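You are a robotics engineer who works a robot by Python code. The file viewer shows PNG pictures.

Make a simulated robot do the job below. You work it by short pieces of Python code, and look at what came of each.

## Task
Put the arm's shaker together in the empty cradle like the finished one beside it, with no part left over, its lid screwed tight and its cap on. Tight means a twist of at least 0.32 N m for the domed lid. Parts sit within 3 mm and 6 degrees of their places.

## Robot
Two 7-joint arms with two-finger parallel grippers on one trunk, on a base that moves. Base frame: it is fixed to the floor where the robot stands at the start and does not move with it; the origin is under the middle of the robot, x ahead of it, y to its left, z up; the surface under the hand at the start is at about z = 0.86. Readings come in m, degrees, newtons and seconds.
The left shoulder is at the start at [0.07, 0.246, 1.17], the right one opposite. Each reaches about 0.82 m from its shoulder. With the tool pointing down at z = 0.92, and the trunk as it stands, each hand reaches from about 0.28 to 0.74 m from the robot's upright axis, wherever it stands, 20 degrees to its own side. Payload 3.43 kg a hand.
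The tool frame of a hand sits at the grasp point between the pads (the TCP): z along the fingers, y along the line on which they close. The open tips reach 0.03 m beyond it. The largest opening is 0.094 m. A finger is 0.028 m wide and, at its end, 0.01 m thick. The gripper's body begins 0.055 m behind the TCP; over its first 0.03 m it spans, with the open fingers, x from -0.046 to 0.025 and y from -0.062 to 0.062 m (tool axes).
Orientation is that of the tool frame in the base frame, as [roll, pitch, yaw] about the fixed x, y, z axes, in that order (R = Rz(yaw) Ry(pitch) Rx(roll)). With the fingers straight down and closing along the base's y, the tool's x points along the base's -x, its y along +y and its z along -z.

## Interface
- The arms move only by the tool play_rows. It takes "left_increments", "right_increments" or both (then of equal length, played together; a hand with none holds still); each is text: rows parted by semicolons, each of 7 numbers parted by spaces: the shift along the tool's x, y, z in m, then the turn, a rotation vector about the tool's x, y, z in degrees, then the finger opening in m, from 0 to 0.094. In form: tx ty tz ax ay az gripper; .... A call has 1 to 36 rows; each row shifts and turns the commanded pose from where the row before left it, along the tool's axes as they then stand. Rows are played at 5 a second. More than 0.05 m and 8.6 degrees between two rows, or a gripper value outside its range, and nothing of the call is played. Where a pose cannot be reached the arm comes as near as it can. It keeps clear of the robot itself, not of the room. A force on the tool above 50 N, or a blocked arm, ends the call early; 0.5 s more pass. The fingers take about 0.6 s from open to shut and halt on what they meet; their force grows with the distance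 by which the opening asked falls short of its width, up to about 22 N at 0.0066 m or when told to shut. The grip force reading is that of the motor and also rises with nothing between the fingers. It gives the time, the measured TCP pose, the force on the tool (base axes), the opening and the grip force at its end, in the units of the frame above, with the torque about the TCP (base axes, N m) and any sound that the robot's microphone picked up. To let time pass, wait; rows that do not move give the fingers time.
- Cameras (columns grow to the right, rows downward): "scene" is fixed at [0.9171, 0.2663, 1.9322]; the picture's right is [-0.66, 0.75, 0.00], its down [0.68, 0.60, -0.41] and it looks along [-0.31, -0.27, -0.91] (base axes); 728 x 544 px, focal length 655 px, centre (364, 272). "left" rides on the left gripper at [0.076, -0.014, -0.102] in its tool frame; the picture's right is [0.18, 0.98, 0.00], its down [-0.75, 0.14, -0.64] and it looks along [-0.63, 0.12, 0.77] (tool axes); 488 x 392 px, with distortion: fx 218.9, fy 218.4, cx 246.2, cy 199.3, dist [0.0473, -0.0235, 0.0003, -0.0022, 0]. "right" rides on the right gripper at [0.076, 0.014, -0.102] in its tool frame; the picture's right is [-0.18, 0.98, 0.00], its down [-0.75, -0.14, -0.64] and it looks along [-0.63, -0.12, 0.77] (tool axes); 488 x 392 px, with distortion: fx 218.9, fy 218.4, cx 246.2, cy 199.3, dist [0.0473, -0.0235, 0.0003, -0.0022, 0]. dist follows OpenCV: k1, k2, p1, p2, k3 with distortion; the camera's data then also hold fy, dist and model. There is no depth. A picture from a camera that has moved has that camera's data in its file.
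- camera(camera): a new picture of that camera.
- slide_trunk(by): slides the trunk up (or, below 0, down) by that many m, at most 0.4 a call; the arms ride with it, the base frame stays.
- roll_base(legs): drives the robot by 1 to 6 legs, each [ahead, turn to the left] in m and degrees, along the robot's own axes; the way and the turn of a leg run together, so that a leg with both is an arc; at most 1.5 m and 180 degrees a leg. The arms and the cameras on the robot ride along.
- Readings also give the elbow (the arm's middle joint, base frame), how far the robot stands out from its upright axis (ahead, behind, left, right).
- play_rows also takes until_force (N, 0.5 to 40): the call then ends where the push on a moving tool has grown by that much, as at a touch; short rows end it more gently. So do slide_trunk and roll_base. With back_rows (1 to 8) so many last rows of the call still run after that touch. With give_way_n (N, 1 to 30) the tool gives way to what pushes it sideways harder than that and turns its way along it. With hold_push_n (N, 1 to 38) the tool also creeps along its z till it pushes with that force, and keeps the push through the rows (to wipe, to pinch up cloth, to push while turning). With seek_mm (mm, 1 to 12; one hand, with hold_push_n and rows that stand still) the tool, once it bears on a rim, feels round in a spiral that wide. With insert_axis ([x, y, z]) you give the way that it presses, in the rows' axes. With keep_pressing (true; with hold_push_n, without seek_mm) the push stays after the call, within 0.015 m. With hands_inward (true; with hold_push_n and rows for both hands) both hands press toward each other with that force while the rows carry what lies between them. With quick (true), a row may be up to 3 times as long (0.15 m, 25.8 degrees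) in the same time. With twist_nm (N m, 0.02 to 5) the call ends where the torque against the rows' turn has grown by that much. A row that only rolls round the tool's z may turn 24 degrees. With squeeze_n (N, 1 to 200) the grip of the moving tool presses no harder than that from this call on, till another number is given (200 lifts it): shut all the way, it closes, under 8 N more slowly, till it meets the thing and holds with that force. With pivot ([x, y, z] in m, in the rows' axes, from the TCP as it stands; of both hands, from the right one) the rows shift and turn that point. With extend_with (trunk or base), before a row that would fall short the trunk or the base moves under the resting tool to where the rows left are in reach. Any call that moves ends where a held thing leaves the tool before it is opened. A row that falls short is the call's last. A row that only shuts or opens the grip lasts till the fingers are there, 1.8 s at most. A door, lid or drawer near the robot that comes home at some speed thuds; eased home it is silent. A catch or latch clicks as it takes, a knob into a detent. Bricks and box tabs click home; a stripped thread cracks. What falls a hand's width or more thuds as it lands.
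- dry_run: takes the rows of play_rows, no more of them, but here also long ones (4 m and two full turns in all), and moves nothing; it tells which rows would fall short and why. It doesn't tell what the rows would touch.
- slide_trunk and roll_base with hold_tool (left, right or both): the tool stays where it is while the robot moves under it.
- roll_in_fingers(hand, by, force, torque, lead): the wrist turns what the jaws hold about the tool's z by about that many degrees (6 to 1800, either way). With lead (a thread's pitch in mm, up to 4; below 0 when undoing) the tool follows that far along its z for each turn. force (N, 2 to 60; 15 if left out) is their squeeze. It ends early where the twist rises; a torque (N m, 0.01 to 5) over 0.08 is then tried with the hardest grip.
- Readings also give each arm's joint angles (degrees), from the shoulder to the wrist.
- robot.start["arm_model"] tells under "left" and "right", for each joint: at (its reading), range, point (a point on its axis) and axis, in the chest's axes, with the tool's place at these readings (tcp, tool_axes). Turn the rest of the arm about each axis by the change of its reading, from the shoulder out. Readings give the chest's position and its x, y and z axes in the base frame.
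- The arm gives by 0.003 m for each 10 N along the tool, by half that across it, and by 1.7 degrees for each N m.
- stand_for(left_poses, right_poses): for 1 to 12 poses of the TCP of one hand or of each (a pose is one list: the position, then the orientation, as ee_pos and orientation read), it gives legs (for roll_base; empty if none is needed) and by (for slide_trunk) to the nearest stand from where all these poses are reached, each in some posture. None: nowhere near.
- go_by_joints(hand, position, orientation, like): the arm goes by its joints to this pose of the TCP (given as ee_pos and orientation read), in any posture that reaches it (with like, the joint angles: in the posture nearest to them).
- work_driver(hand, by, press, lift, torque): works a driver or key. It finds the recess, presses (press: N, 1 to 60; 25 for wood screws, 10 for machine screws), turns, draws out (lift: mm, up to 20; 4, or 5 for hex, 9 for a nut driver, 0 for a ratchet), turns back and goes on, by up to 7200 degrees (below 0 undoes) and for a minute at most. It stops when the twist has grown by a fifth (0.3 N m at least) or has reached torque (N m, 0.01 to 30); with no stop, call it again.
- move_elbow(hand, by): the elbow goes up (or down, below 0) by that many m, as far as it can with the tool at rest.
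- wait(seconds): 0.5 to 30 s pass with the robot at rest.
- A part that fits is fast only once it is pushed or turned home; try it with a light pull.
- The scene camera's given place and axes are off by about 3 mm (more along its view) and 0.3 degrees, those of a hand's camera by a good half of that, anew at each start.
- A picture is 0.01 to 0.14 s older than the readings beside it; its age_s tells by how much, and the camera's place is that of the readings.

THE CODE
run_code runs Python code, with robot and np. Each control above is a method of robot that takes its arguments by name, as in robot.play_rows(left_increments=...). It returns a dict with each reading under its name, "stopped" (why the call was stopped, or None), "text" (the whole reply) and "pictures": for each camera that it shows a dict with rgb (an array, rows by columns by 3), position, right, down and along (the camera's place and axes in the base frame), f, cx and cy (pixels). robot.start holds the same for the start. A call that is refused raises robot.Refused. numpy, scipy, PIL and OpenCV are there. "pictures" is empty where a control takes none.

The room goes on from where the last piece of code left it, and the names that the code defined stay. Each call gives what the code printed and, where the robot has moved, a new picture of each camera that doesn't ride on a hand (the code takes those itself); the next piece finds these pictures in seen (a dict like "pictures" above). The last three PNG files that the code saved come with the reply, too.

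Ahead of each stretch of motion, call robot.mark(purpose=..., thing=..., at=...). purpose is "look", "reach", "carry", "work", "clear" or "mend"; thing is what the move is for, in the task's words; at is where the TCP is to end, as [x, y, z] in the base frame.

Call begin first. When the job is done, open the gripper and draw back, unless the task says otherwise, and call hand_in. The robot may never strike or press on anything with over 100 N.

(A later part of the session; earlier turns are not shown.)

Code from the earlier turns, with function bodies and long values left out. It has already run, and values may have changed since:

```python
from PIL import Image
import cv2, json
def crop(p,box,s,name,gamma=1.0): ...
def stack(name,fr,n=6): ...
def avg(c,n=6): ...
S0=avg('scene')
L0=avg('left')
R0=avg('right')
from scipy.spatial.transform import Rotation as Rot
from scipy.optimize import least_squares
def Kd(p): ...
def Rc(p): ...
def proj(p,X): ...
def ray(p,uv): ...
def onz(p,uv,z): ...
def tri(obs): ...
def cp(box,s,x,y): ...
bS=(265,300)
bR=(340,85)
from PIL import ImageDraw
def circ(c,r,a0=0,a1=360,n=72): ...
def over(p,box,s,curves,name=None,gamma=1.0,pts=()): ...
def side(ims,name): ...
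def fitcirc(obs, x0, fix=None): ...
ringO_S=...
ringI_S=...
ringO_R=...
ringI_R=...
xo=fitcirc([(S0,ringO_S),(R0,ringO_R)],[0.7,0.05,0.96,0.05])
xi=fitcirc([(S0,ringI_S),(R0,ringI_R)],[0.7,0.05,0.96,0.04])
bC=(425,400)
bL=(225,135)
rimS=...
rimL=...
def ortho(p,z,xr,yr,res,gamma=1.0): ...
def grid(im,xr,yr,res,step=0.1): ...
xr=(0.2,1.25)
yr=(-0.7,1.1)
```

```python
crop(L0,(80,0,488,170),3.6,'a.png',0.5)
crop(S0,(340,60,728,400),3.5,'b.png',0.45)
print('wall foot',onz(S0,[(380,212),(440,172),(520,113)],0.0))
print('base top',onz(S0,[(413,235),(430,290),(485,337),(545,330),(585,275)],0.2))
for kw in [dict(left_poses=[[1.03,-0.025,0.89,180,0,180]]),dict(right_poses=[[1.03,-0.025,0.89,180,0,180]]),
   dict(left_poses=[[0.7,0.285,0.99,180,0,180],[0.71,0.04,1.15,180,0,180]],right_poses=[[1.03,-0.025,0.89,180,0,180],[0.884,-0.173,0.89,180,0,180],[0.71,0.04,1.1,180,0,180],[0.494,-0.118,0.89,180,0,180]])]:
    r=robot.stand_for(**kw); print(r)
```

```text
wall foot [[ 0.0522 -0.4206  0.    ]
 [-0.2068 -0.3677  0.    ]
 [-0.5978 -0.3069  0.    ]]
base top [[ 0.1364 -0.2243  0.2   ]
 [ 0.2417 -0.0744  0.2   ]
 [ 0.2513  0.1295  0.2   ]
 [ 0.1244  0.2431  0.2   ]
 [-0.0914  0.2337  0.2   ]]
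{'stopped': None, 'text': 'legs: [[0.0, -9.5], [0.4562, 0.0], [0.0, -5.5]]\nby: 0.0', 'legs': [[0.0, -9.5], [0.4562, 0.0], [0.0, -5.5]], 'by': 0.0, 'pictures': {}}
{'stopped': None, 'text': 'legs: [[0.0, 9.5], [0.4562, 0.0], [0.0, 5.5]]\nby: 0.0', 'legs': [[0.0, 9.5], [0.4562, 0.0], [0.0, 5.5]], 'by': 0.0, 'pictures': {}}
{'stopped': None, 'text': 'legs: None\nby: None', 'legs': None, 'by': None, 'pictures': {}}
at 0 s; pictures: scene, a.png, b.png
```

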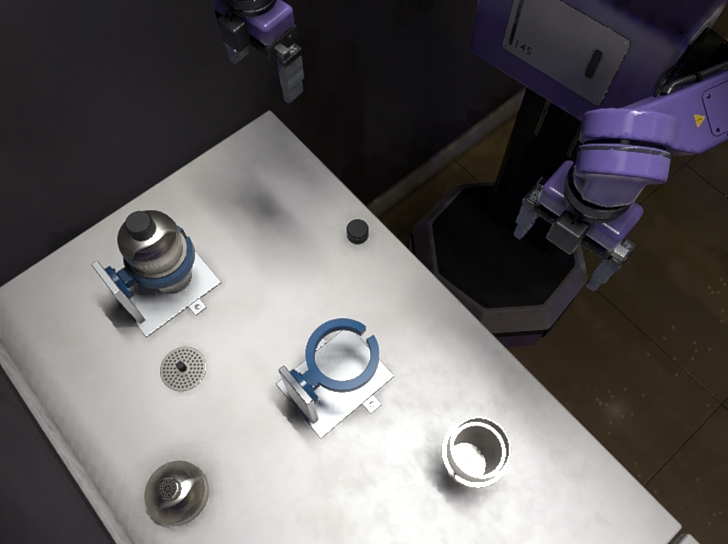

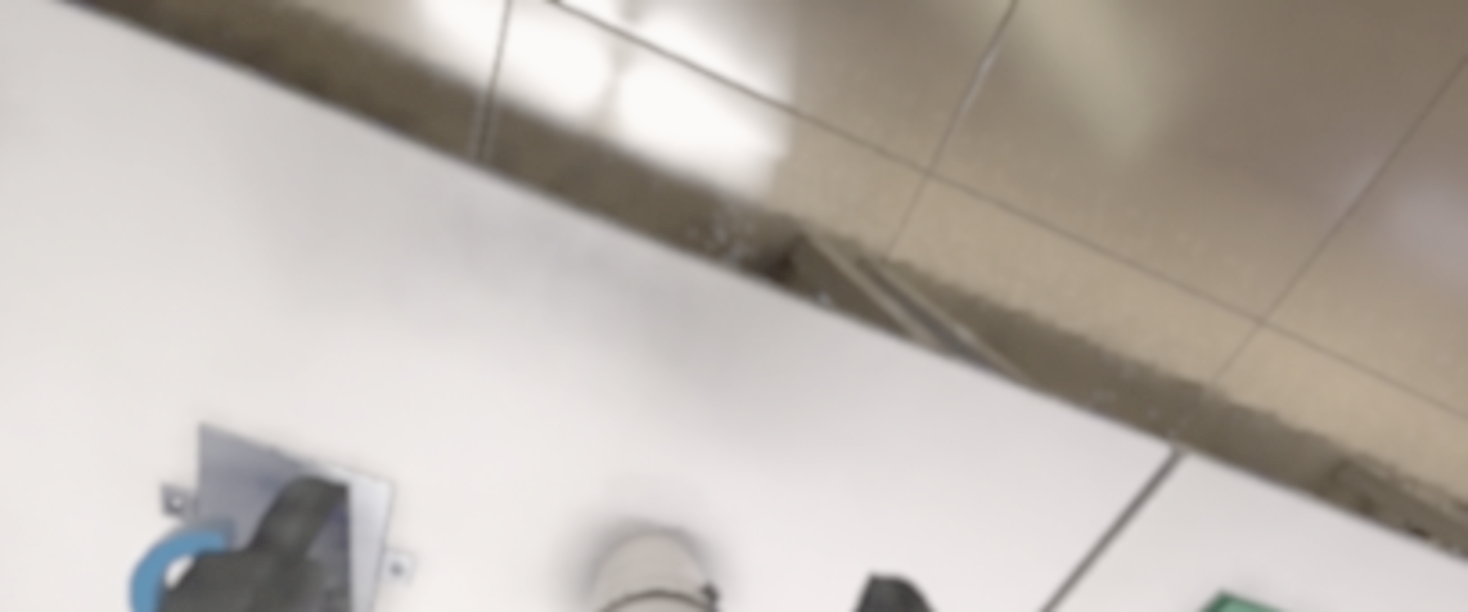

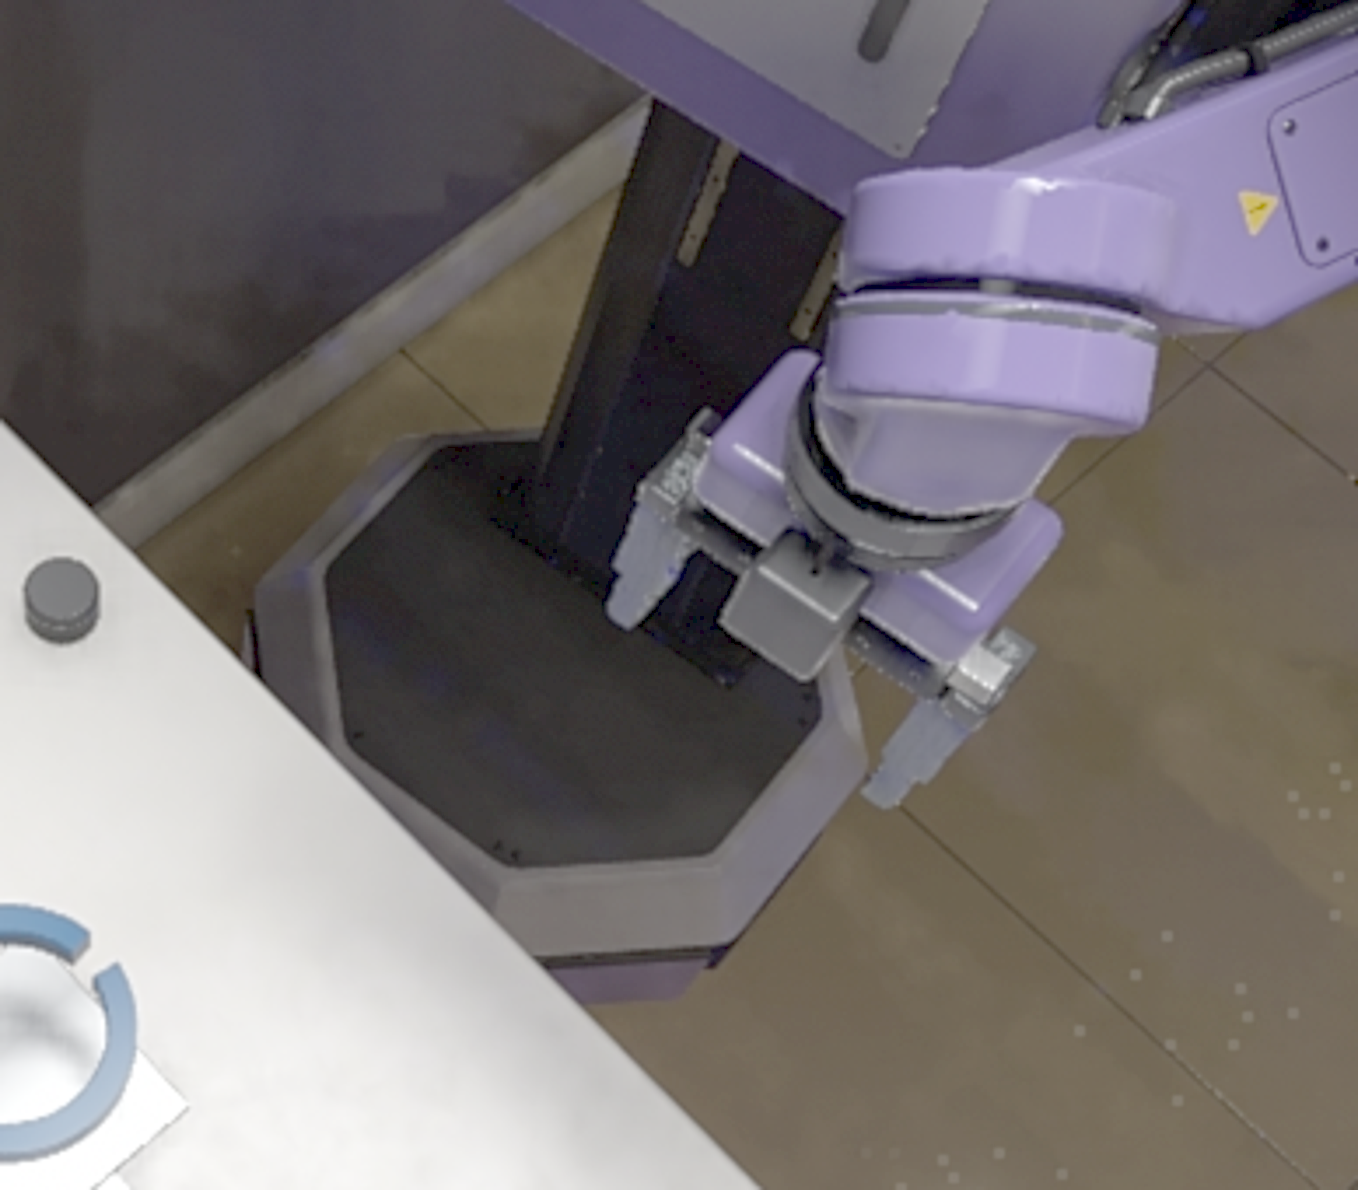

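```python
rimS=[cp(bC,9,*q) for q in [(478,148),(620,185),(730,290),(776,440),(228,400),(235,510),(300,620),(400,690),(510,712),(620,688)]]
x=fitcirc([(S0,rimS),(L0,rimL)],[0.7,0.28,0.99,0.04]);print(x, fitcirc([(S0,rimS)],x[0],[2]),fitcirc([(L0,rimL)],x[0],[2]))
cup=x[0]
colS=[cp(bC,9,*q) for q in [(480,790),(350,762),(205,640),(152,470),(170,370),(600,755)]]
colL=[cp(bL,11,*q) for q in [(170,520),(200,430),(290,350),(420,318),(550,348),(625,425),(650,510)]]
print('collar',fitcirc([(S0,colS),(L0,colL)],[0.7,0.28,0.96,0.045]))
botL=[cp(bL,11,*q) for q in [(250,230),(320,150),(410,125),(490,150),(535,210)]]
print('bottom',fitcirc([(L0,botL)],[0.7,0.286,0.853,0.035],[2]))
ledS=[cp(bC,9,*q) for q in [(465,232),(590,270),(670,360),(692,470),(650,600),(540,670),(300,315),(380,250)]]
for z in [0.975,0.98,0.985]:print('ledge inner',fitcirc([(S0,ledS)],[0.7,0.28,z,0.035],[2]))
ledS2=[cp(bC,9,*q) for q in [(465,195),(600,232),(700,340),(732,460),(700,590),(350,220)]]
for z in [0.975,0.98,0.985]:print('ledge outer',fitcirc([(S0,ledS2)],[0.7,0.28,z,0.035],[2]))
ibS=[cp(bC,9,*q) for q in [(265,410),(360,383),(440,405),(520,490),(550,590),(535,660)]]
print('inner bottom',fitcirc([(S0,ibS)],[0.7,0.28,0.857,0.035],[2]))
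strS=[cp((145,330),6,x-520,y) for x,y in [(762,97),(840,122),(888,210),(865,295),(800,352),(730,368),(655,340),(611,255),(635,170),(690,118)]]
print('strainer',fitcirc([(S0,strS)],[0.88,-0.17,0.855,0.035],[2]))
lidS=[cp((135,450),6,x,y) for x,y in [(270,64),(370,100),(430,175),(443,240),(415,340),(340,420),(220,457),(120,430),(65,340),(58,260),(100,150),(180,85)]]
for z in [0.853,0.865,0.875]: print('lid',fitcirc([(S0,lidS)],[1.03,-0.02,z,0.045],[2]))
nkS=[cp((135,450),6,x,y) for x,y in [(205,166),(245,185),(260,225),(240,275),(190,298),(150,278),(138,240),(160,188)]]
for z in [0.89,0.9,0.91,0.92]: print('neck',fitcirc([(S0,nkS)],[1.03,-0.02,z,0.015],[2]))
capS=[cp((335,210),10,x-1020,y) for x,y in [(1248,90),(1320,115),(1355,185),(1325,250),(1248,280),(1170,250),(1138,185),(1175,115)]]
print('cap',fitcirc([(S0,capS)],[.49,-0.12,0.876,0.015],[2]))
capB=[cp((335,210),10,x-1020,y) for x,y in [(1355,250),(1320,315),(1248,343),(1175,315),(1140,255)]]
print('capb',fitcirc([(S0,capB)],[.49,-0.12,0.853,0.015],[2]))
rcS=[cp((80,190),6,x,y) for x,y in [(350,126),(405,148),(425,190),(400,238),(345,257),(295,238),(272,195),(295,147)]]
for z in [1.04,1.05,1.06,1.07]:print('refcap',fitcirc([(S0,rcS)],[.78,-0.31,z,0.015],[2]))
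rrS=[cp((80,190),6,x,y) for x,y in [(655,285),(683,370),(650,450),(570,530),(450,565),(350,555)]]
print('refring',fitcirc([(S0,rrS)],[.78,-0.31,0.963,0.057],[2,3]))
print('ref ring by shift',np.array([0.7095,0.0405])+np.array([0.7921-0.7199,-0.2358-0.1108]))
```

```text
(array([0.6934, 0.2859, 1.0036, 0.0422]), np.float64(0.9564235486288792)) (array([0.6935, 0.2839, 1.0036, 0.0428]), np.float64(0.5250165610132091)) (array([0.6933, 0.2865, 1.0036, 0.042 ]), np.float64(0.3134405710410075))
collar (array([0.6934, 0.2854, 0.9602, 0.0486]), np.float64(0.8347244233806989))
bottom (array([0.6924, 0.2885, 0.853 , 0.0351]), np.float64(0.422433837299278))
ledge inner (array([0.6916, 0.2845, 0.975 , 0.0343]), np.float64(0.2383018003790565))
ledge inner (array([0.6928, 0.2844, 0.98  , 0.0341]), np.float64(0.23704156513472457))
ledge inner (array([0.694 , 0.2843, 0.985 , 0.034 ]), np.float64(0.23578158123729026))
ledge outer (array([0.6909, 0.2843, 0.975 , 0.0398]), np.float64(0.16275058652425253))
ledge outer (array([0.692 , 0.2842, 0.98  , 0.0396]), np.float64(0.1618966303269499))
ledge outer (array([0.6932, 0.2841, 0.985 , 0.0394]), np.float64(0.16104276263639775))
inner bottom (array([0.694 , 0.2845, 0.857 , 0.0326]), np.float64(0.34724215211446674))
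strainer (array([ 0.8848, -0.1702,  0.855 ,  0.0391]), np.float64(0.20777127734685602))
lid (array([ 1.028 , -0.0291,  0.853 ,  0.0497]), np.float64(0.6894680960523976))
lid (array([ 1.0267, -0.0259,  0.865 ,  0.0491]), np.float64(0.6817425970336444))
lid (array([ 1.0257, -0.0231,  0.875 ,  0.0487]), np.float64(0.6753061945642084))
neck (array([ 1.0283, -0.033 ,  0.89  ,  0.0156]), np.float64(0.25146800744678666))
neck (array([ 1.0272, -0.0302,  0.9   ,  0.0154]), np.float64(0.24902039624839764))
neck (array([ 1.0261, -0.0273,  0.91  ,  0.0153]), np.float64(0.24657391557339475))
neck (array([ 1.0251, -0.0244,  0.92  ,  0.0151]), np.float64(0.24412855940229752))
cap (array([ 0.4971, -0.1187,  0.876 ,  0.0197]), np.float64(0.12233268655618895))
capb (array([ 0.4975, -0.1185,  0.853 ,  0.02  ]), np.float64(0.2105976051270785))
refcap (array([ 0.7782, -0.3226,  1.04  ,  0.0195]), np.float64(0.8568562254716564))
refcap (array([ 0.7798, -0.316 ,  1.05  ,  0.0193]), np.float64(0.8472490592076786))
refcap (array([ 0.7813, -0.3094,  1.06  ,  0.0191]), np.float64(0.8376419110887834))
refcap (array([ 0.7829, -0.3028,  1.07  ,  0.0189]), np.float64(0.8280347442317203))
refring (array([ 0.7835, -0.3042,  0.963 ,  0.057 ]), np.float64(1.1273481155476222))
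ref ring by shift [ 0.7817 -0.3061]
at 0 s; pictures: none, as the robot has not moved
```

```python
for z in [0.95,1.0,1.05,1.1]: print(z,onz(S0,[(503,48),(598,104),(472,53)],z).round(3).tolist())
lugL=cp(bL,11,580,328)
for z in [0.94,0.945,0.95,0.955]:
    q=onz(L0,lugL,z); d=q[:2]-[0.6933,0.2865]; print('lug',z,np.hypot(*d),np.degrees(np.arctan2(d[1],d[0])))
def Rdown(yaw): return Rot.from_euler('xyz',[180,0,180+yaw],degrees=True)
ST=dict(robot.start)
def upd(r,show=True):
    for k,v in r.items():
        if k not in('pictures',): ST[k]=v
    if show: print(r['text'])
    return r
def pose(h): return np.array(ST[h+'_ee_pos'],float),Rot.from_euler('xyz',ST[h+'_orientation'],degrees=True)
def rows_of(p,R,seq):
    out=[]
    for q,Q,g in seq:
        t=R.inv().apply(q-p); w=(R.inv()*Q).as_rotvec(degrees=True)
        out.append(' '.join(f'{v:.5f}' for v in t)+' '+' '.join(f'{v:.3f}' for v in w)+f' {g:.4f}'); p,R=q,Q
    return '; '.join(out)
def smooth(p0,R0_,g0,keys,v=0.04,w=7.5,rad=0.04,n=None,ease=True):
    # keys: (p,R,g); rounded corners, eased speed
    Ps=[np.array(p0,float)]+[np.array(k[0],float) for k in keys]; Rs=[R0_]+[k[1] for k in keys]; Gs=[g0]+[k[2] for k in keys]
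    rv=[np.zeros(3)]
    for i in range(1,len(Rs)): rv.append(rv[-1]+(Rs[i]*Rs[i-1].inv()).as_rotvec(degrees=True))
    V=np.array([np.r_[Ps[i],rv[i]*v/w,Gs[i]] for i in range(len(Ps))])
    ln=lambda d: max(np.linalg.norm(d[:3]),np.linalg.norm(d[3:6]),1e-9)
    pts=[V[0]]
    for i in range(1,len(V)-1):
        a,b=V[i-1]-V[i],V[i+1]-V[i]
        A=V[i]+a*min(0.5,rad/ln(a));B=V[i]+b*min(0.5,rad/ln(b))
        for t in np.linspace(0,1,15): pts.append((1-t)**2*A+2*t*(1-t)*V[i]+t*t*B)
    pts.append(V[-1]); pts=np.array(pts)
    s=np.r_[0,np.cumsum([ln(d) for d in np.diff(pts,axis=0)])]
    m=n or 1
    while True:
        wt=np.ones(m)
        if ease and m>=4: wt[0]=0.45;wt[-1]=0.3;wt[-2]=0.65; wt[1]=min(wt[1],0.85)
        if n or s[-1]/wt.sum()<=v: break
        m+=1
    u=np.cumsum(wt)/wt.sum()*s[-1]
    O=np.array([np.interp(u,s,pts[:,j]) for j in range(7)]).T
    seq=[(o[:3],Rot.from_rotvec(o[3:6]*w/v,degrees=True)*R0_,float(np.clip(o[6],0,0.094))) for o in O]
    seq[-1]=(Ps[-1],Rs[-1],Gs[-1])
    return seq
def emu(p,yaw,bx=0.357,by=0.0376,hd=12):
    Z=Rot.from_euler('z',-hd,degrees=True)
    return Z.apply(np.array(p)-[bx,by,0]),Rdown(yaw-hd),0.094
p,R=pose('left')
r=robot.dry_run(left_increments=rows_of(p,R,[emu([0.693,0.2855,1.1],-20),emu([0.693,0.2855,1.0],-20),emu([0.693,0.2855,1.13],-20),emu([0.71,0.04,1.13],20),emu([0.71,0.04,1.0],20)])); print(r['text'])
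p,R=pose('right')
r=robot.dry_run(right_increments=rows_of(p,R,[emu([0.885,-0.17,0.89],12),emu([0.885,-0.17,1.1],12),emu([0.71,0.04,1.1],12),emu([0.71,0.04,1.02],12),emu([0.71,0.04,1.1],12),emu([1.026,-0.026,1.05],12),emu([1.026,-0.026,0.915],12),emu([1.026,-0.026,1.1],12),emu([0.71,0.04,1.1],12)])); print(r['text'])
```

```text
0.95 [[0.041, -0.142, 0.95], [0.034, 0.072, 0.95], [0.091, -0.179, 0.95]]
1.0 [[0.086, -0.121, 1.0], [0.079, 0.082, 1.0], [0.133, -0.157, 1.0]]
1.05 [[0.13, -0.1, 1.05], [0.124, 0.092, 1.05], [0.175, -0.134, 1.05]]
1.1 [[0.175, -0.079, 1.1], [0.169, 0.102, 1.1], [0.217, -0.111, 1.1]]
lug 0.94 0.04800282759720064 146.8701729702887
lug 0.945 0.04966284967335163 149.92987347579918
lug 0.95 0.051455134522446246 152.78411174129786
lug 0.955 0.05336635785269518 155.44012481809347
every row is in reach
every row is in reach
at 0 s; pictures: scene
```

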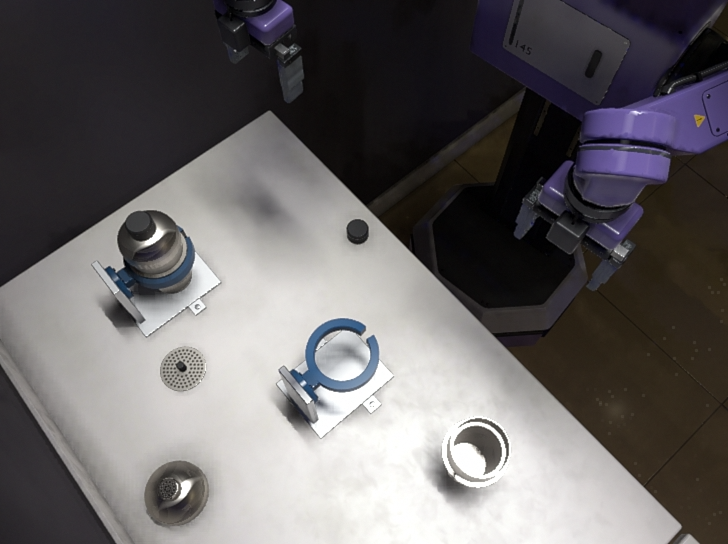

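```python
robot.mark(purpose='reach',thing='shaker cup',at=[0.80,0.35,1.254])
r=upd(robot.roll_base(legs=[[0.36,12]]))
S1=avg('scene');L1=avg('left');R1=avg('right')
crop(L1,(0,0,488,392),2.2,'a.png',0.8);crop(R1,(0,0,488,392),2.2,'b.png',0.8)
```

```text
time_s: 2.8
left_ee_pos: [0.804, 0.3493, 1.2546]
left_orientation: [179.9, -0.1, -168.1]
left_force: [-0.1, -0.4, -0.4]
left_moment: [0.01, 0.01, 0.02]
left_opening: 0.0939
left_grasp_force: 0.2
left_joint angles: [161.4, 19.8, 27.2, 82.5, 9.0, -107.9, 57.0]
left_elbow: [0.4716, 0.3974, 1.4221]
right_ee_pos: [0.9323, -0.0952, 1.2552]
right_orientation: [180.0, -0.1, -168.3]
right_force: [-0.1, 0.2, -0.6]
right_moment: [0.0, 0.05, 0.04]
right_opening: 0.094
right_grasp_force: 0.0
right_joint angles: [156.3, 17.2, 22.7, 72.4, 11.8, -110.4, 50.9]
right_elbow: [0.6262, -0.2348, 1.4135]
trunk travel left (down, up): [-0.75, 0.09]
robot x, y, heading: [0.3591, 0.0397, 11.5]
stands out: [0.595, 0.272, 0.406, 0.391]
chest position: [0.359, 0.0371, 1.169]
chest axes: [[0.9791, 0.2033, -0.0014], [-0.2033, 0.9791, -0.0001], [0.0013, 0.0004, 1.0]]
at 3 s; pictures: scene, a.png, b.png
```

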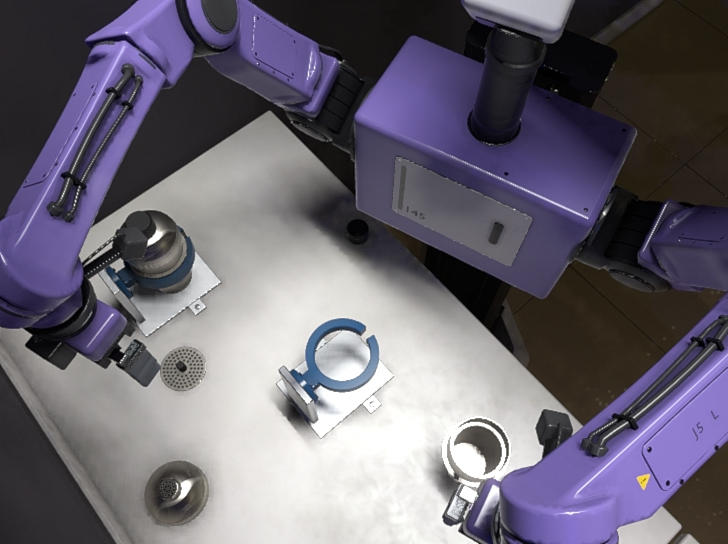

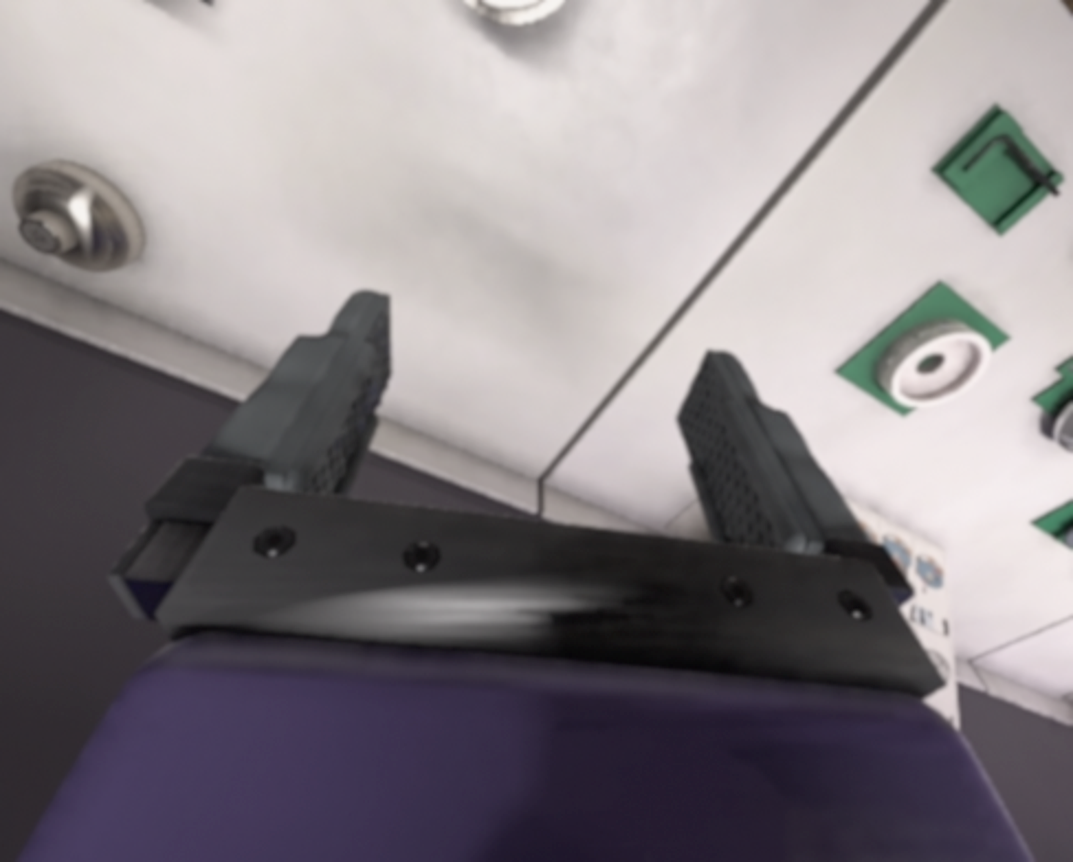

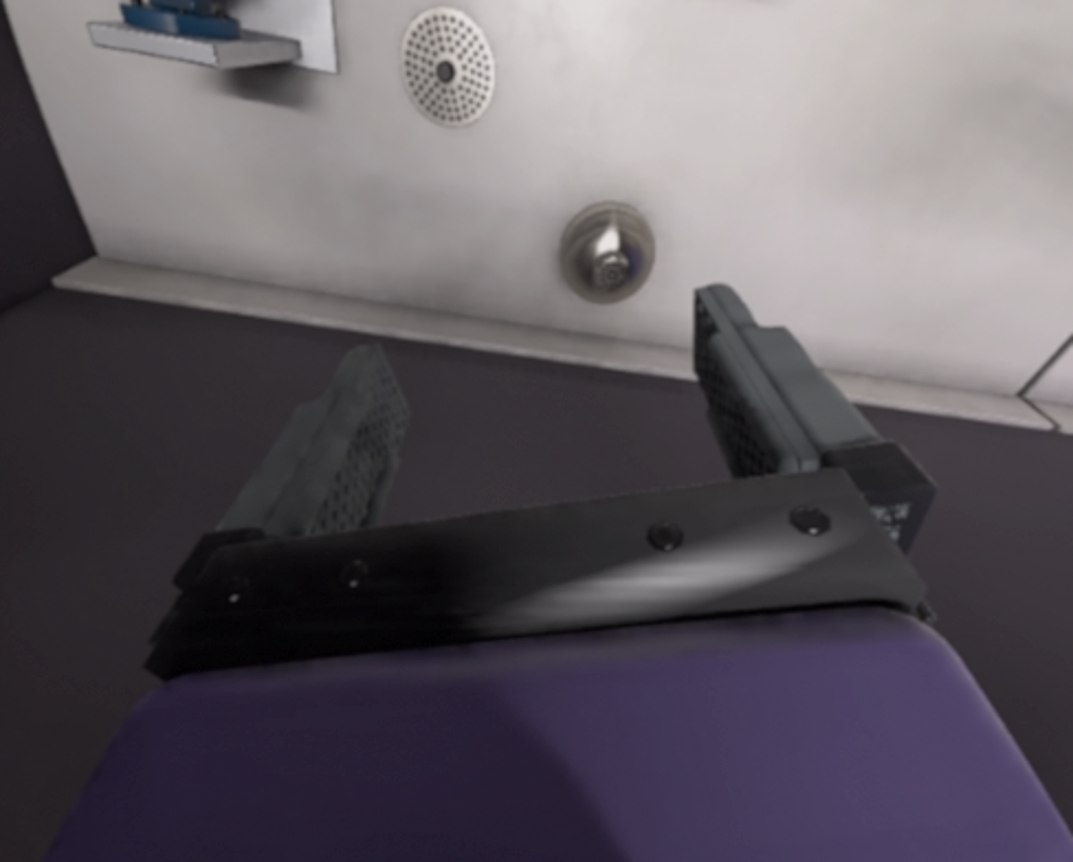

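```python
print(proj(S1,[R1['position'],L1['position'],ST['right_ee_pos'],ST['left_ee_pos']]))
crop(S1,(0,180,240,420),4,'a.png',0.6)
side([crop(L1,(0,60,80,135),9,None,0.8),crop(R1,(245,82,310,147),10,None,0.8)],'b.png')
crop(R1,(170,0,240,65),12,'c.png')
```

```text
[[127.6275 248.8926]
 [551.4707 436.9453]
 [104.0126 340.3726]
 [506.6634 535.887 ]]
at 3 s; pictures: a.png, b.png, c.png
```

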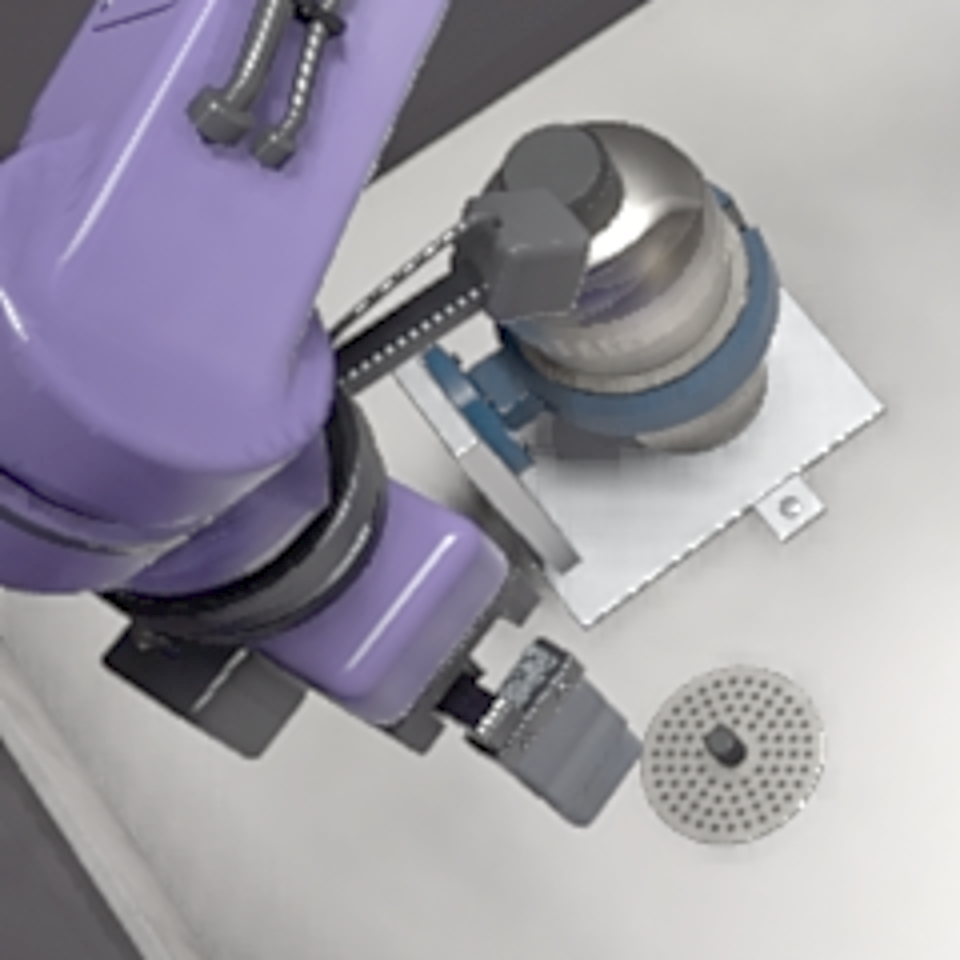

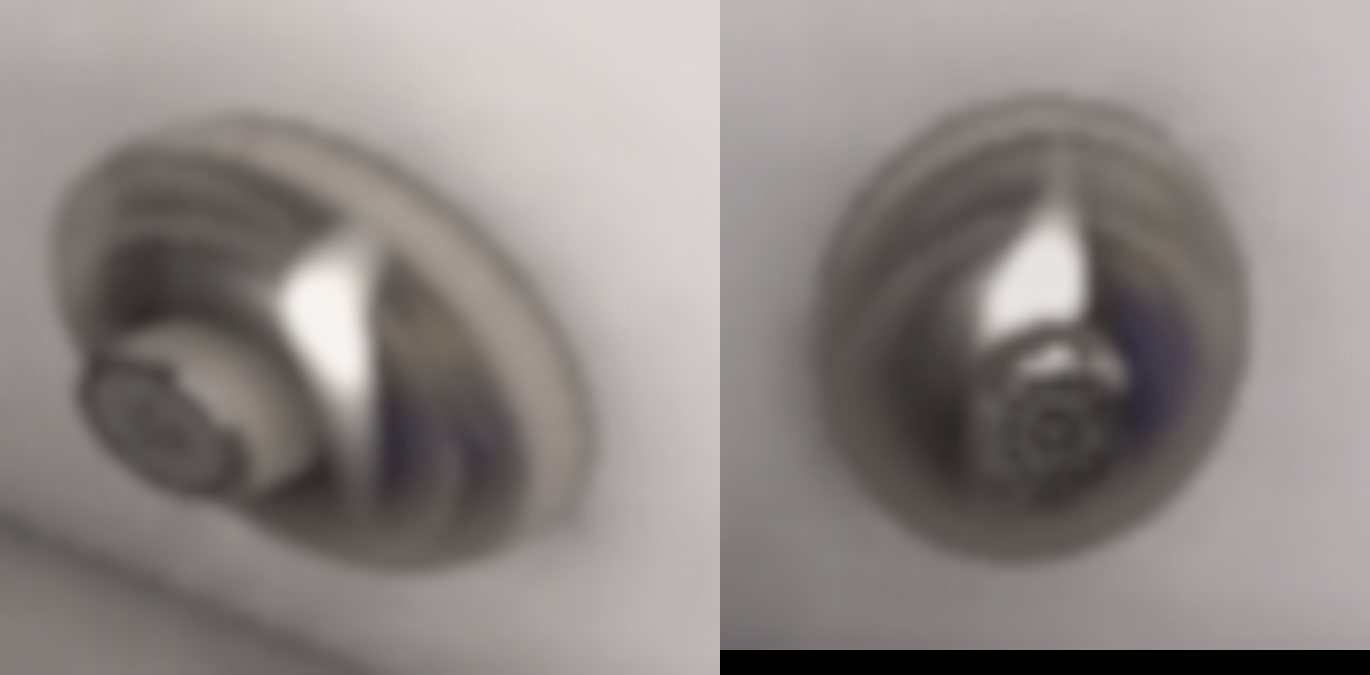

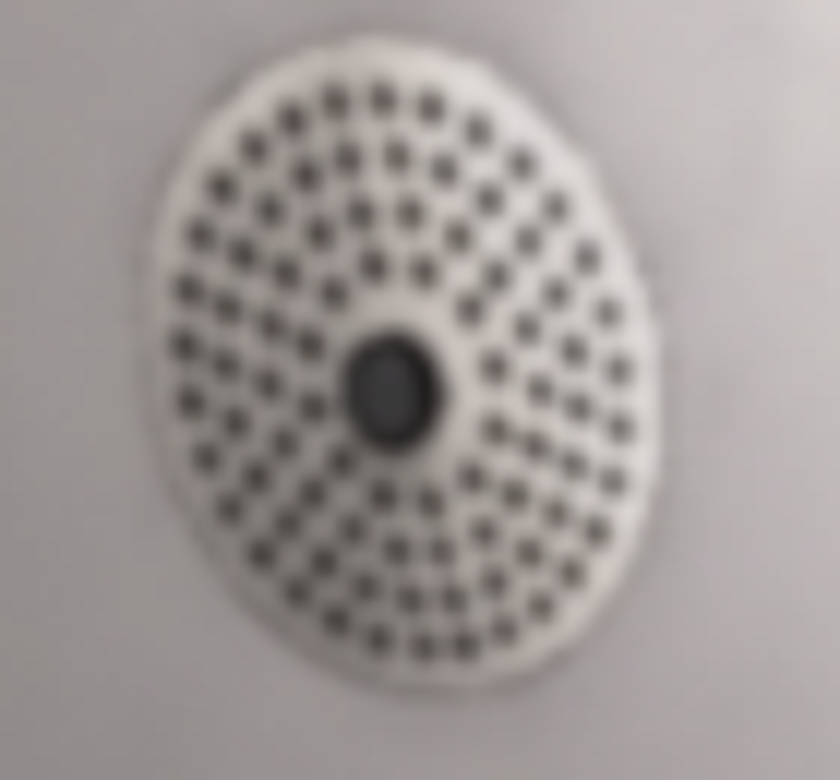

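```python
CMD={}
def cur(h):
    p,R=pose(h); return p,R,ST[h+'_opening']
def go(h,keys,g0=None,v=0.04,w=7.5,rad=0.04,n=None,ease=True,frm=None,show=True,**kw):
    p,R,g=cur(h)
    if frm is not None: p,R=frm
    if g0 is None: g0=CMD.get(h+'g',min(g,0.094))
    seq=smooth(p,R,g0,keys,v,w,rad,n,ease)
    r=robot.play_rows(**{h+'_increments':rows_of(p,R,seq)},**kw)
    CMD[h]=seq[-1][:2]; CMD[h+'g']=seq[-1][2]
    upd(r,False)
    if show: brief(r,h)
    return r
def brief(r,h):
    print('stopped:',r['stopped'])
    for l in r['text'].split('\n'):
        o='right' if h=='left' else 'left'
        if not l.startswith(o) and not l.startswith(('chest axes','stands','trunk travel','robot x')): print('  ',l)
robot.mark(purpose='reach',thing='shaker cup',at=[0.6934,0.2855,1.005])
r=go('left',[([0.6934,0.2855,1.13],Rdown(-32),0.094),([0.6934,0.2855,1.06],Rdown(-32),0.094)])
L2=avg('left')
over(L2,(120,60,380,260),4.5,[circ([0.6934,0.2855,1.0036],0.0422),circ([0.6934,0.2855,0.96],0.048),circ([0.6934,0.2855,0.853],0.035)],'a.png',0.8)
crop(L2,(0,0,488,392),2.2,'b.png',0.8)
```

```text
stopped: None
   time_s: 5.2
   left_ee_pos: [0.6908, 0.2834, 1.0587]
   left_orientation: [-179.9, 0.0, 148.0]
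   left_force: [-0.8, 0.2, -0.1]
   left_moment: [0.02, 0.01, 0.01]
   left_opening: 0.0939
   left_grasp_force: 0.0
   left_joint angles: [147.5, 48.0, 45.5, 129.1, -34.4, -86.1, 42.9]
   left_elbow: [0.4628, 0.5148, 1.3353]
   left joints allow a turn about the tool's z of: [270.0, -160.0]
   chest position: [0.3593, 0.0361, 1.1694]
at 5 s; pictures: scene, a.png, b.png
```

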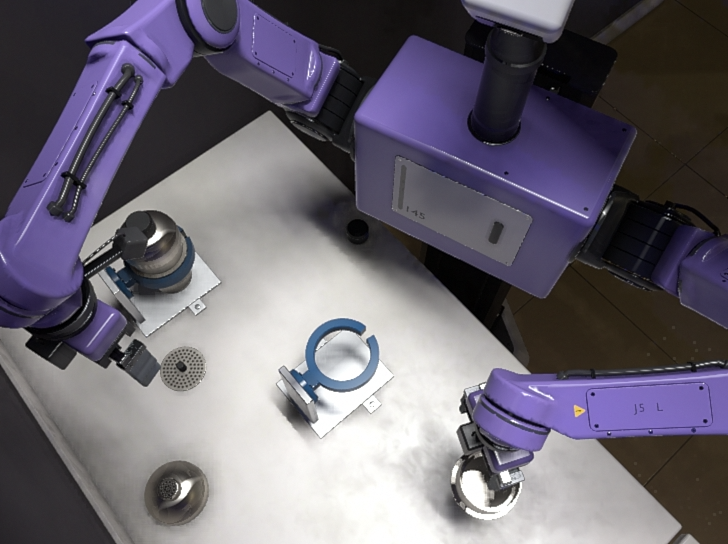

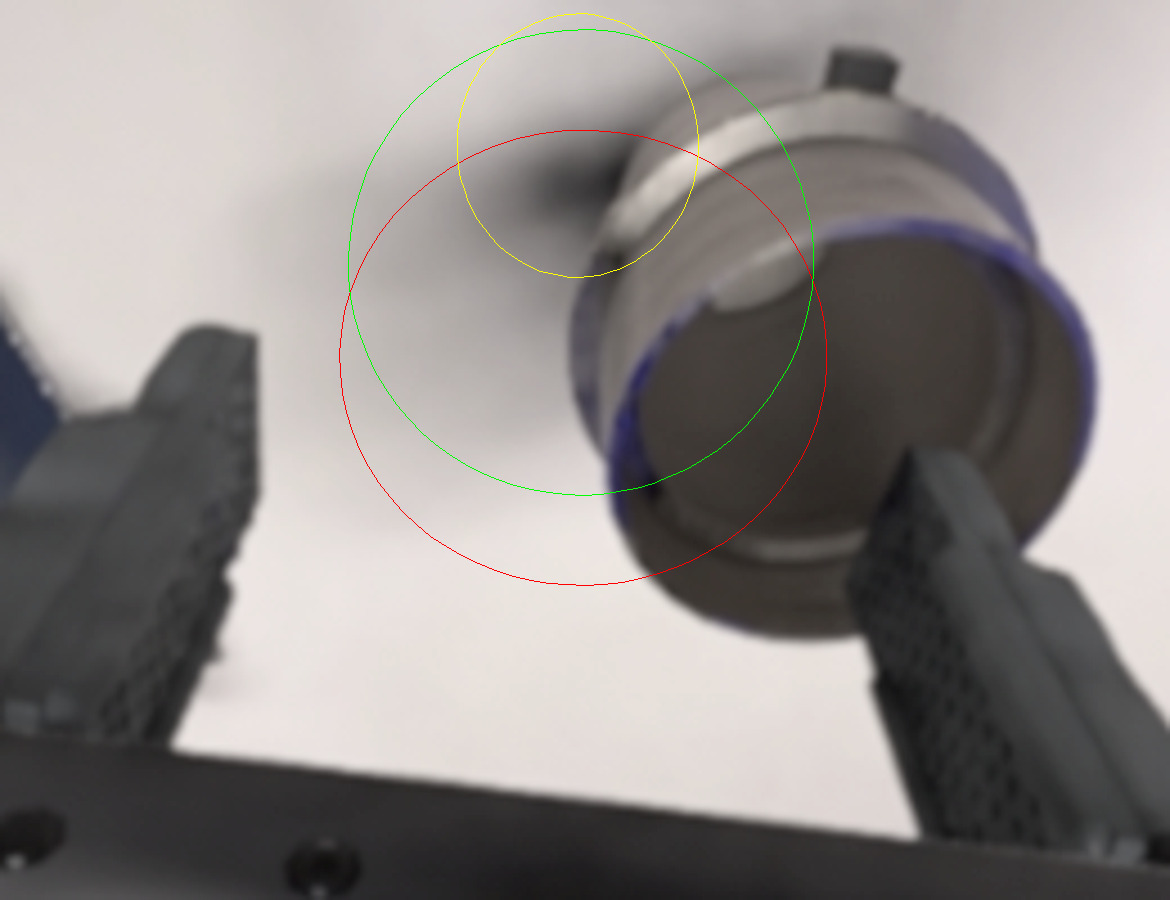

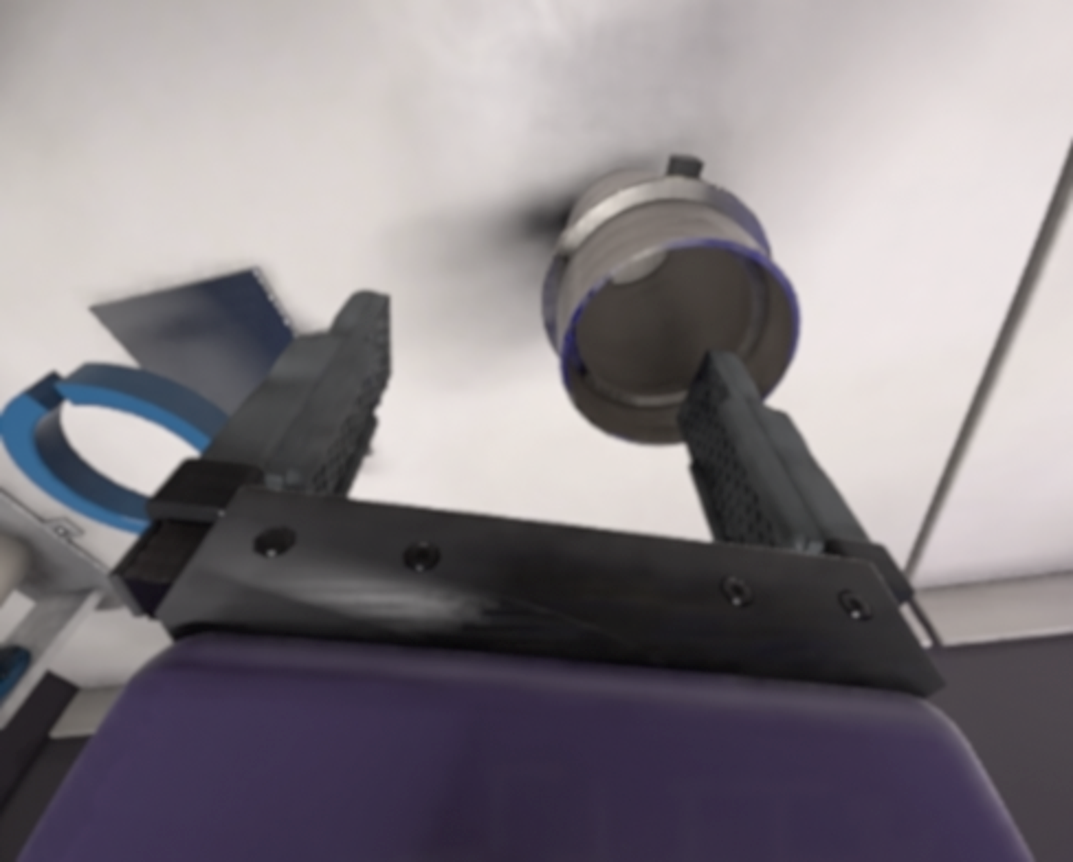

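```python
print(r['text'])
S2=avg('scene'); L2b=avg('left')
print(np.abs(L2b['rgb'].astype(int)-L2['rgb']).mean())
b2=(120,60)
rimL2=[cp(b2,4.5,*q) for q in [(900,217),(1000,236),(1070,292),(1098,385),(1075,480),(1030,540),(850,637),(780,637),(700,615),(635,555),(609,475),(630,385),(700,295)]]
for z in [0.998,1.0036,1.008]: print(fitcirc([(L2,rimL2)],[0.71,0.32,z,0.042],[2]))
colL2=[cp(b2,4.5,*q) for q in [(860,92),(940,113),(1000,165),(1035,235),(770,105),(680,153),(600,240),(570,340),(585,420)]]
for z in [0.96,0.965,0.97]: print('col',fitcirc([(L2,colL2)],[0.71,0.32,z,0.048],[2]))
crop(S2,(435,430,540,535),8,'a.png',1.2)
crop(L2b,(235,55,375,210),6,'b.png',0.8)
d=np.abs(S2['rgb'].astype(int)-S1['rgb']).max(2); Image.fromarray(np.clip(d*4,0,255).astype(np.uint8)).save('c.png')
```

```text
time_s: 5.2
left_ee_pos: [0.6908, 0.2834, 1.0587]
left_orientation: [-179.9, 0.0, 148.0]
left_force: [-0.8, 0.2, -0.1]
left_moment: [0.02, 0.01, 0.01]
left_opening: 0.0939
left_grasp_force: 0.0
left_joint angles: [147.5, 48.0, 45.5, 129.1, -34.4, -86.1, 42.9]
left_elbow: [0.4628, 0.5148, 1.3353]
right_ee_pos: [0.9308, -0.096, 1.2569]
right_orientation: [180.0, -0.1, -168.3]
right_force: [0.0, -0.4, 0.1]
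right_moment: [-0.02, 0.02, 0.0]
right_opening: 0.094
right_grasp_force: 0.1
right_joint angles: [156.3, 17.3, 22.7, 72.4, 11.8, -110.3, 50.9]
right_elbow: [0.6254, -0.2352, 1.4141]
left joints allow a turn about the tool's z of: [270.0, -160.0]
trunk travel left (down, up): [-0.75, 0.09]
robot x, y, heading: [0.359, 0.0397, 11.5]
stands out: [0.594, 0.272, 0.524, 0.391]
chest position: [0.3593, 0.0361, 1.1694]
chest axes: [[0.9791, 0.2034, -0.0002], [-0.2034, 0.9791, -0.0001], [0.0001, 0.0001, 1.0]]
0.8317755380840861
(array([0.7273, 0.3262, 0.998 , 0.0449]), np.float64(0.30399234752048304))
(array([0.7236, 0.3258, 1.0036, 0.0434]), np.float64(0.2936798321675003))
(array([0.7207, 0.3254, 1.008 , 0.0422]), np.float64(0.2855787498167587))
col (array([0.7213, 0.3255, 0.96  , 0.0494]), np.float64(0.3030500648705433))
col (array([0.7188, 0.3252, 0.965 , 0.0482]), np.float64(0.2955331438340462))
col (array([0.7163, 0.3248, 0.97  , 0.047 ]), np.float64(0.2880212547195283))
at 5 s; pictures: a.png, b.png, c.png
```

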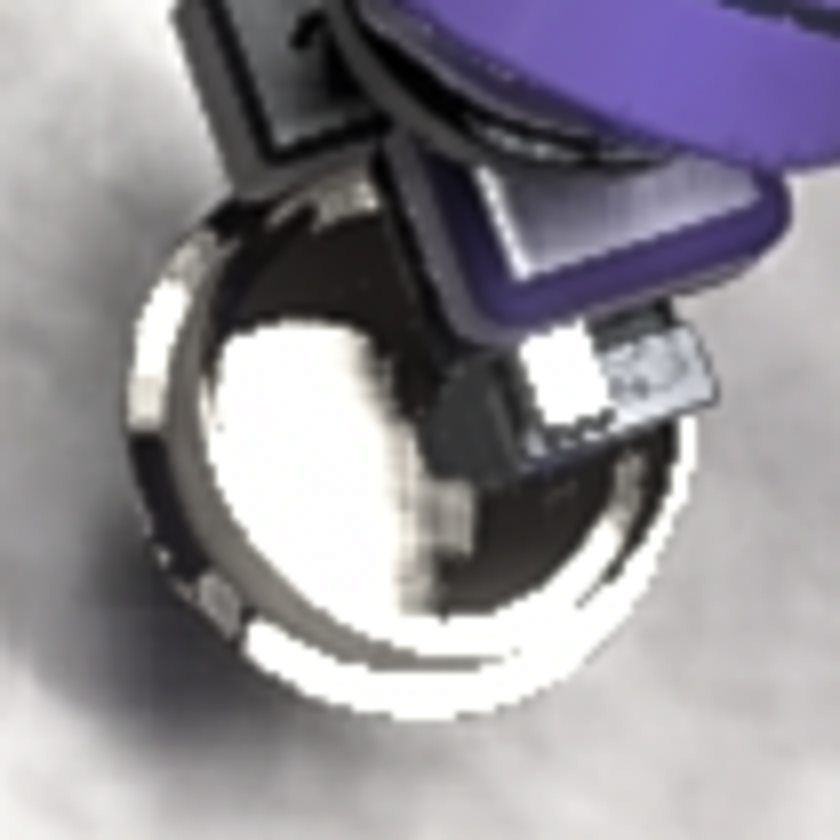

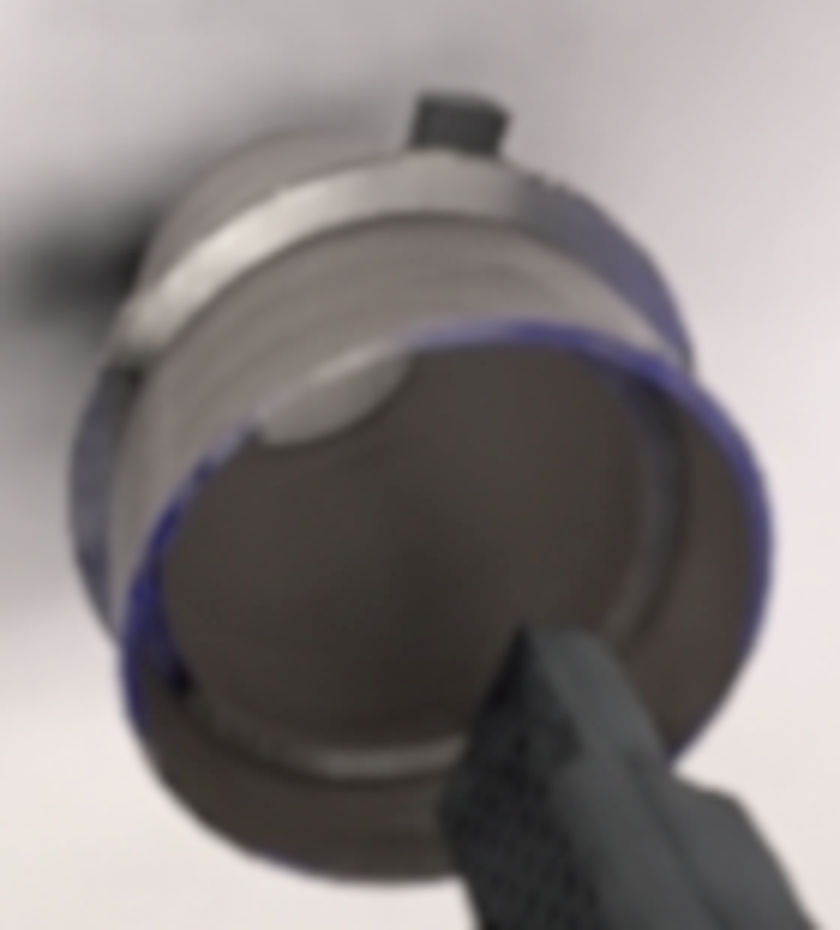

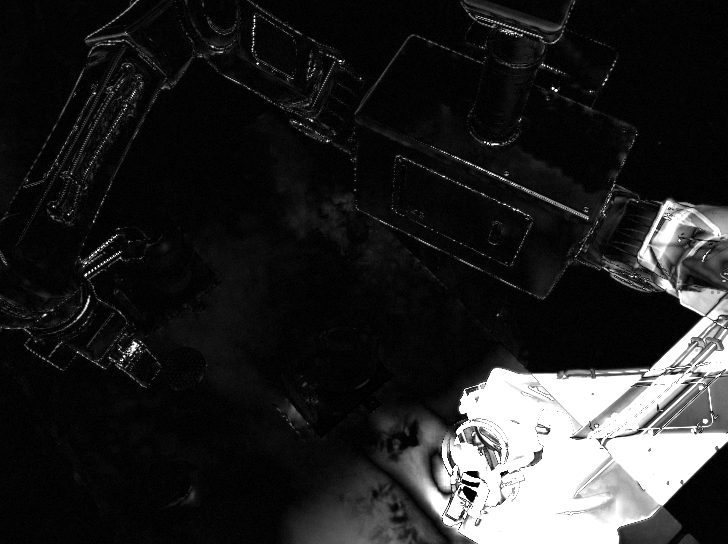

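```python
b3=(435,430)
colS2=[cp(b3,8,*q) for q in [(420,719),(300,695),(160,555),(127,420),(145,300),(540,688),(190,220)]]
print('scene collar',fitcirc([(S2,colS2)],[0.72,0.32,0.96,0.0486],[2]),'old',fitcirc([(S0,colS)],[0.72,0.32,0.96,0.0486],[2]))
print('both collar',fitcirc([(S2,colS2),(L2,colL2)],[0.72,0.32,0.96,0.0486]))
b4=(235,55)
for z in [0.945,0.95,0.955,0.96]:
    q=onz(L2,[cp(b4,6,421,93),cp(b4,6,508,107)],z); m=q.mean(0); d=m[:2]-[0.7215,0.3255]
    print('lug',z,np.hypot(*d),np.degrees(np.arctan2(d[1],d[0])),np.linalg.norm(q[0]-q[1]))
    q=onz(L2,[cp(b4,6,411,145),cp(b4,6,498,155)],z); m=q.mean(0); d=m[:2]-[0.7215,0.3255]
    print('   lug base',z,np.hypot(*d),np.degrees(np.arctan2(d[1],d[0])),np.linalg.norm(q[0]-q[1]))
p,R=pose('left')
def T(h,pts):
    p,R=pose(h); return p+R.apply(np.atleast_2d(pts))
fing=lambda s,o: [[0.014,s*o/2,-0.03],[0.014,s*o/2,0.03],[-0.014,s*o/2,0.03],[-0.014,s*o/2,-0.03]]
over(L2,(120,60,400,280),4.5,[T('left',fing(1,0.094)),T('left',fing(-1,0.094)),circ([0.7215,0.3255,1.0065],0.0425),circ([0.7215,0.3255,0.96],0.049),circ([0.7215,0.3255,0.853],0.035)],'a.png',0.7)
over(L2,(0,100,150,260),6,[circ([0.7095,0.0405,0.963],0.0435),circ([0.7095,0.0405,0.963],0.057)],'b.png',0.7)
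```

```text
scene collar (array([0.7183, 0.32  , 0.96  , 0.0492]), np.float64(0.45924265834816336)) old (array([0.6953, 0.2841, 0.96  , 0.0473]), np.float64(0.17784826922320848))
both collar (array([0.7193, 0.322 , 0.9704, 0.0501]), np.float64(2.182124127778624))
lug 0.945 0.05386121928111336 150.98535645935428 0.012985168674010386
   lug base 0.945 0.04753254880052605 150.22963974841977 0.01311571826322288
lug 0.95 0.05456395636646695 152.4598158045229 0.012687889171400289
   lug base 0.95 0.048364542599870754 151.92297985086333 0.01281544998796591
lug 0.955 0.05530189620505893 153.89585566379304 0.012390609668790138
   lug base 0.955 0.04923733216973998 153.55767389101038 0.012515181712709043
lug 0.96 0.056073648989417454 155.2932246907007 0.012093330166179993
   lug base 0.96 0.050148787526421705 155.13419215894385 0.012214913437452074
at 5 s; pictures: a.png, b.png
```

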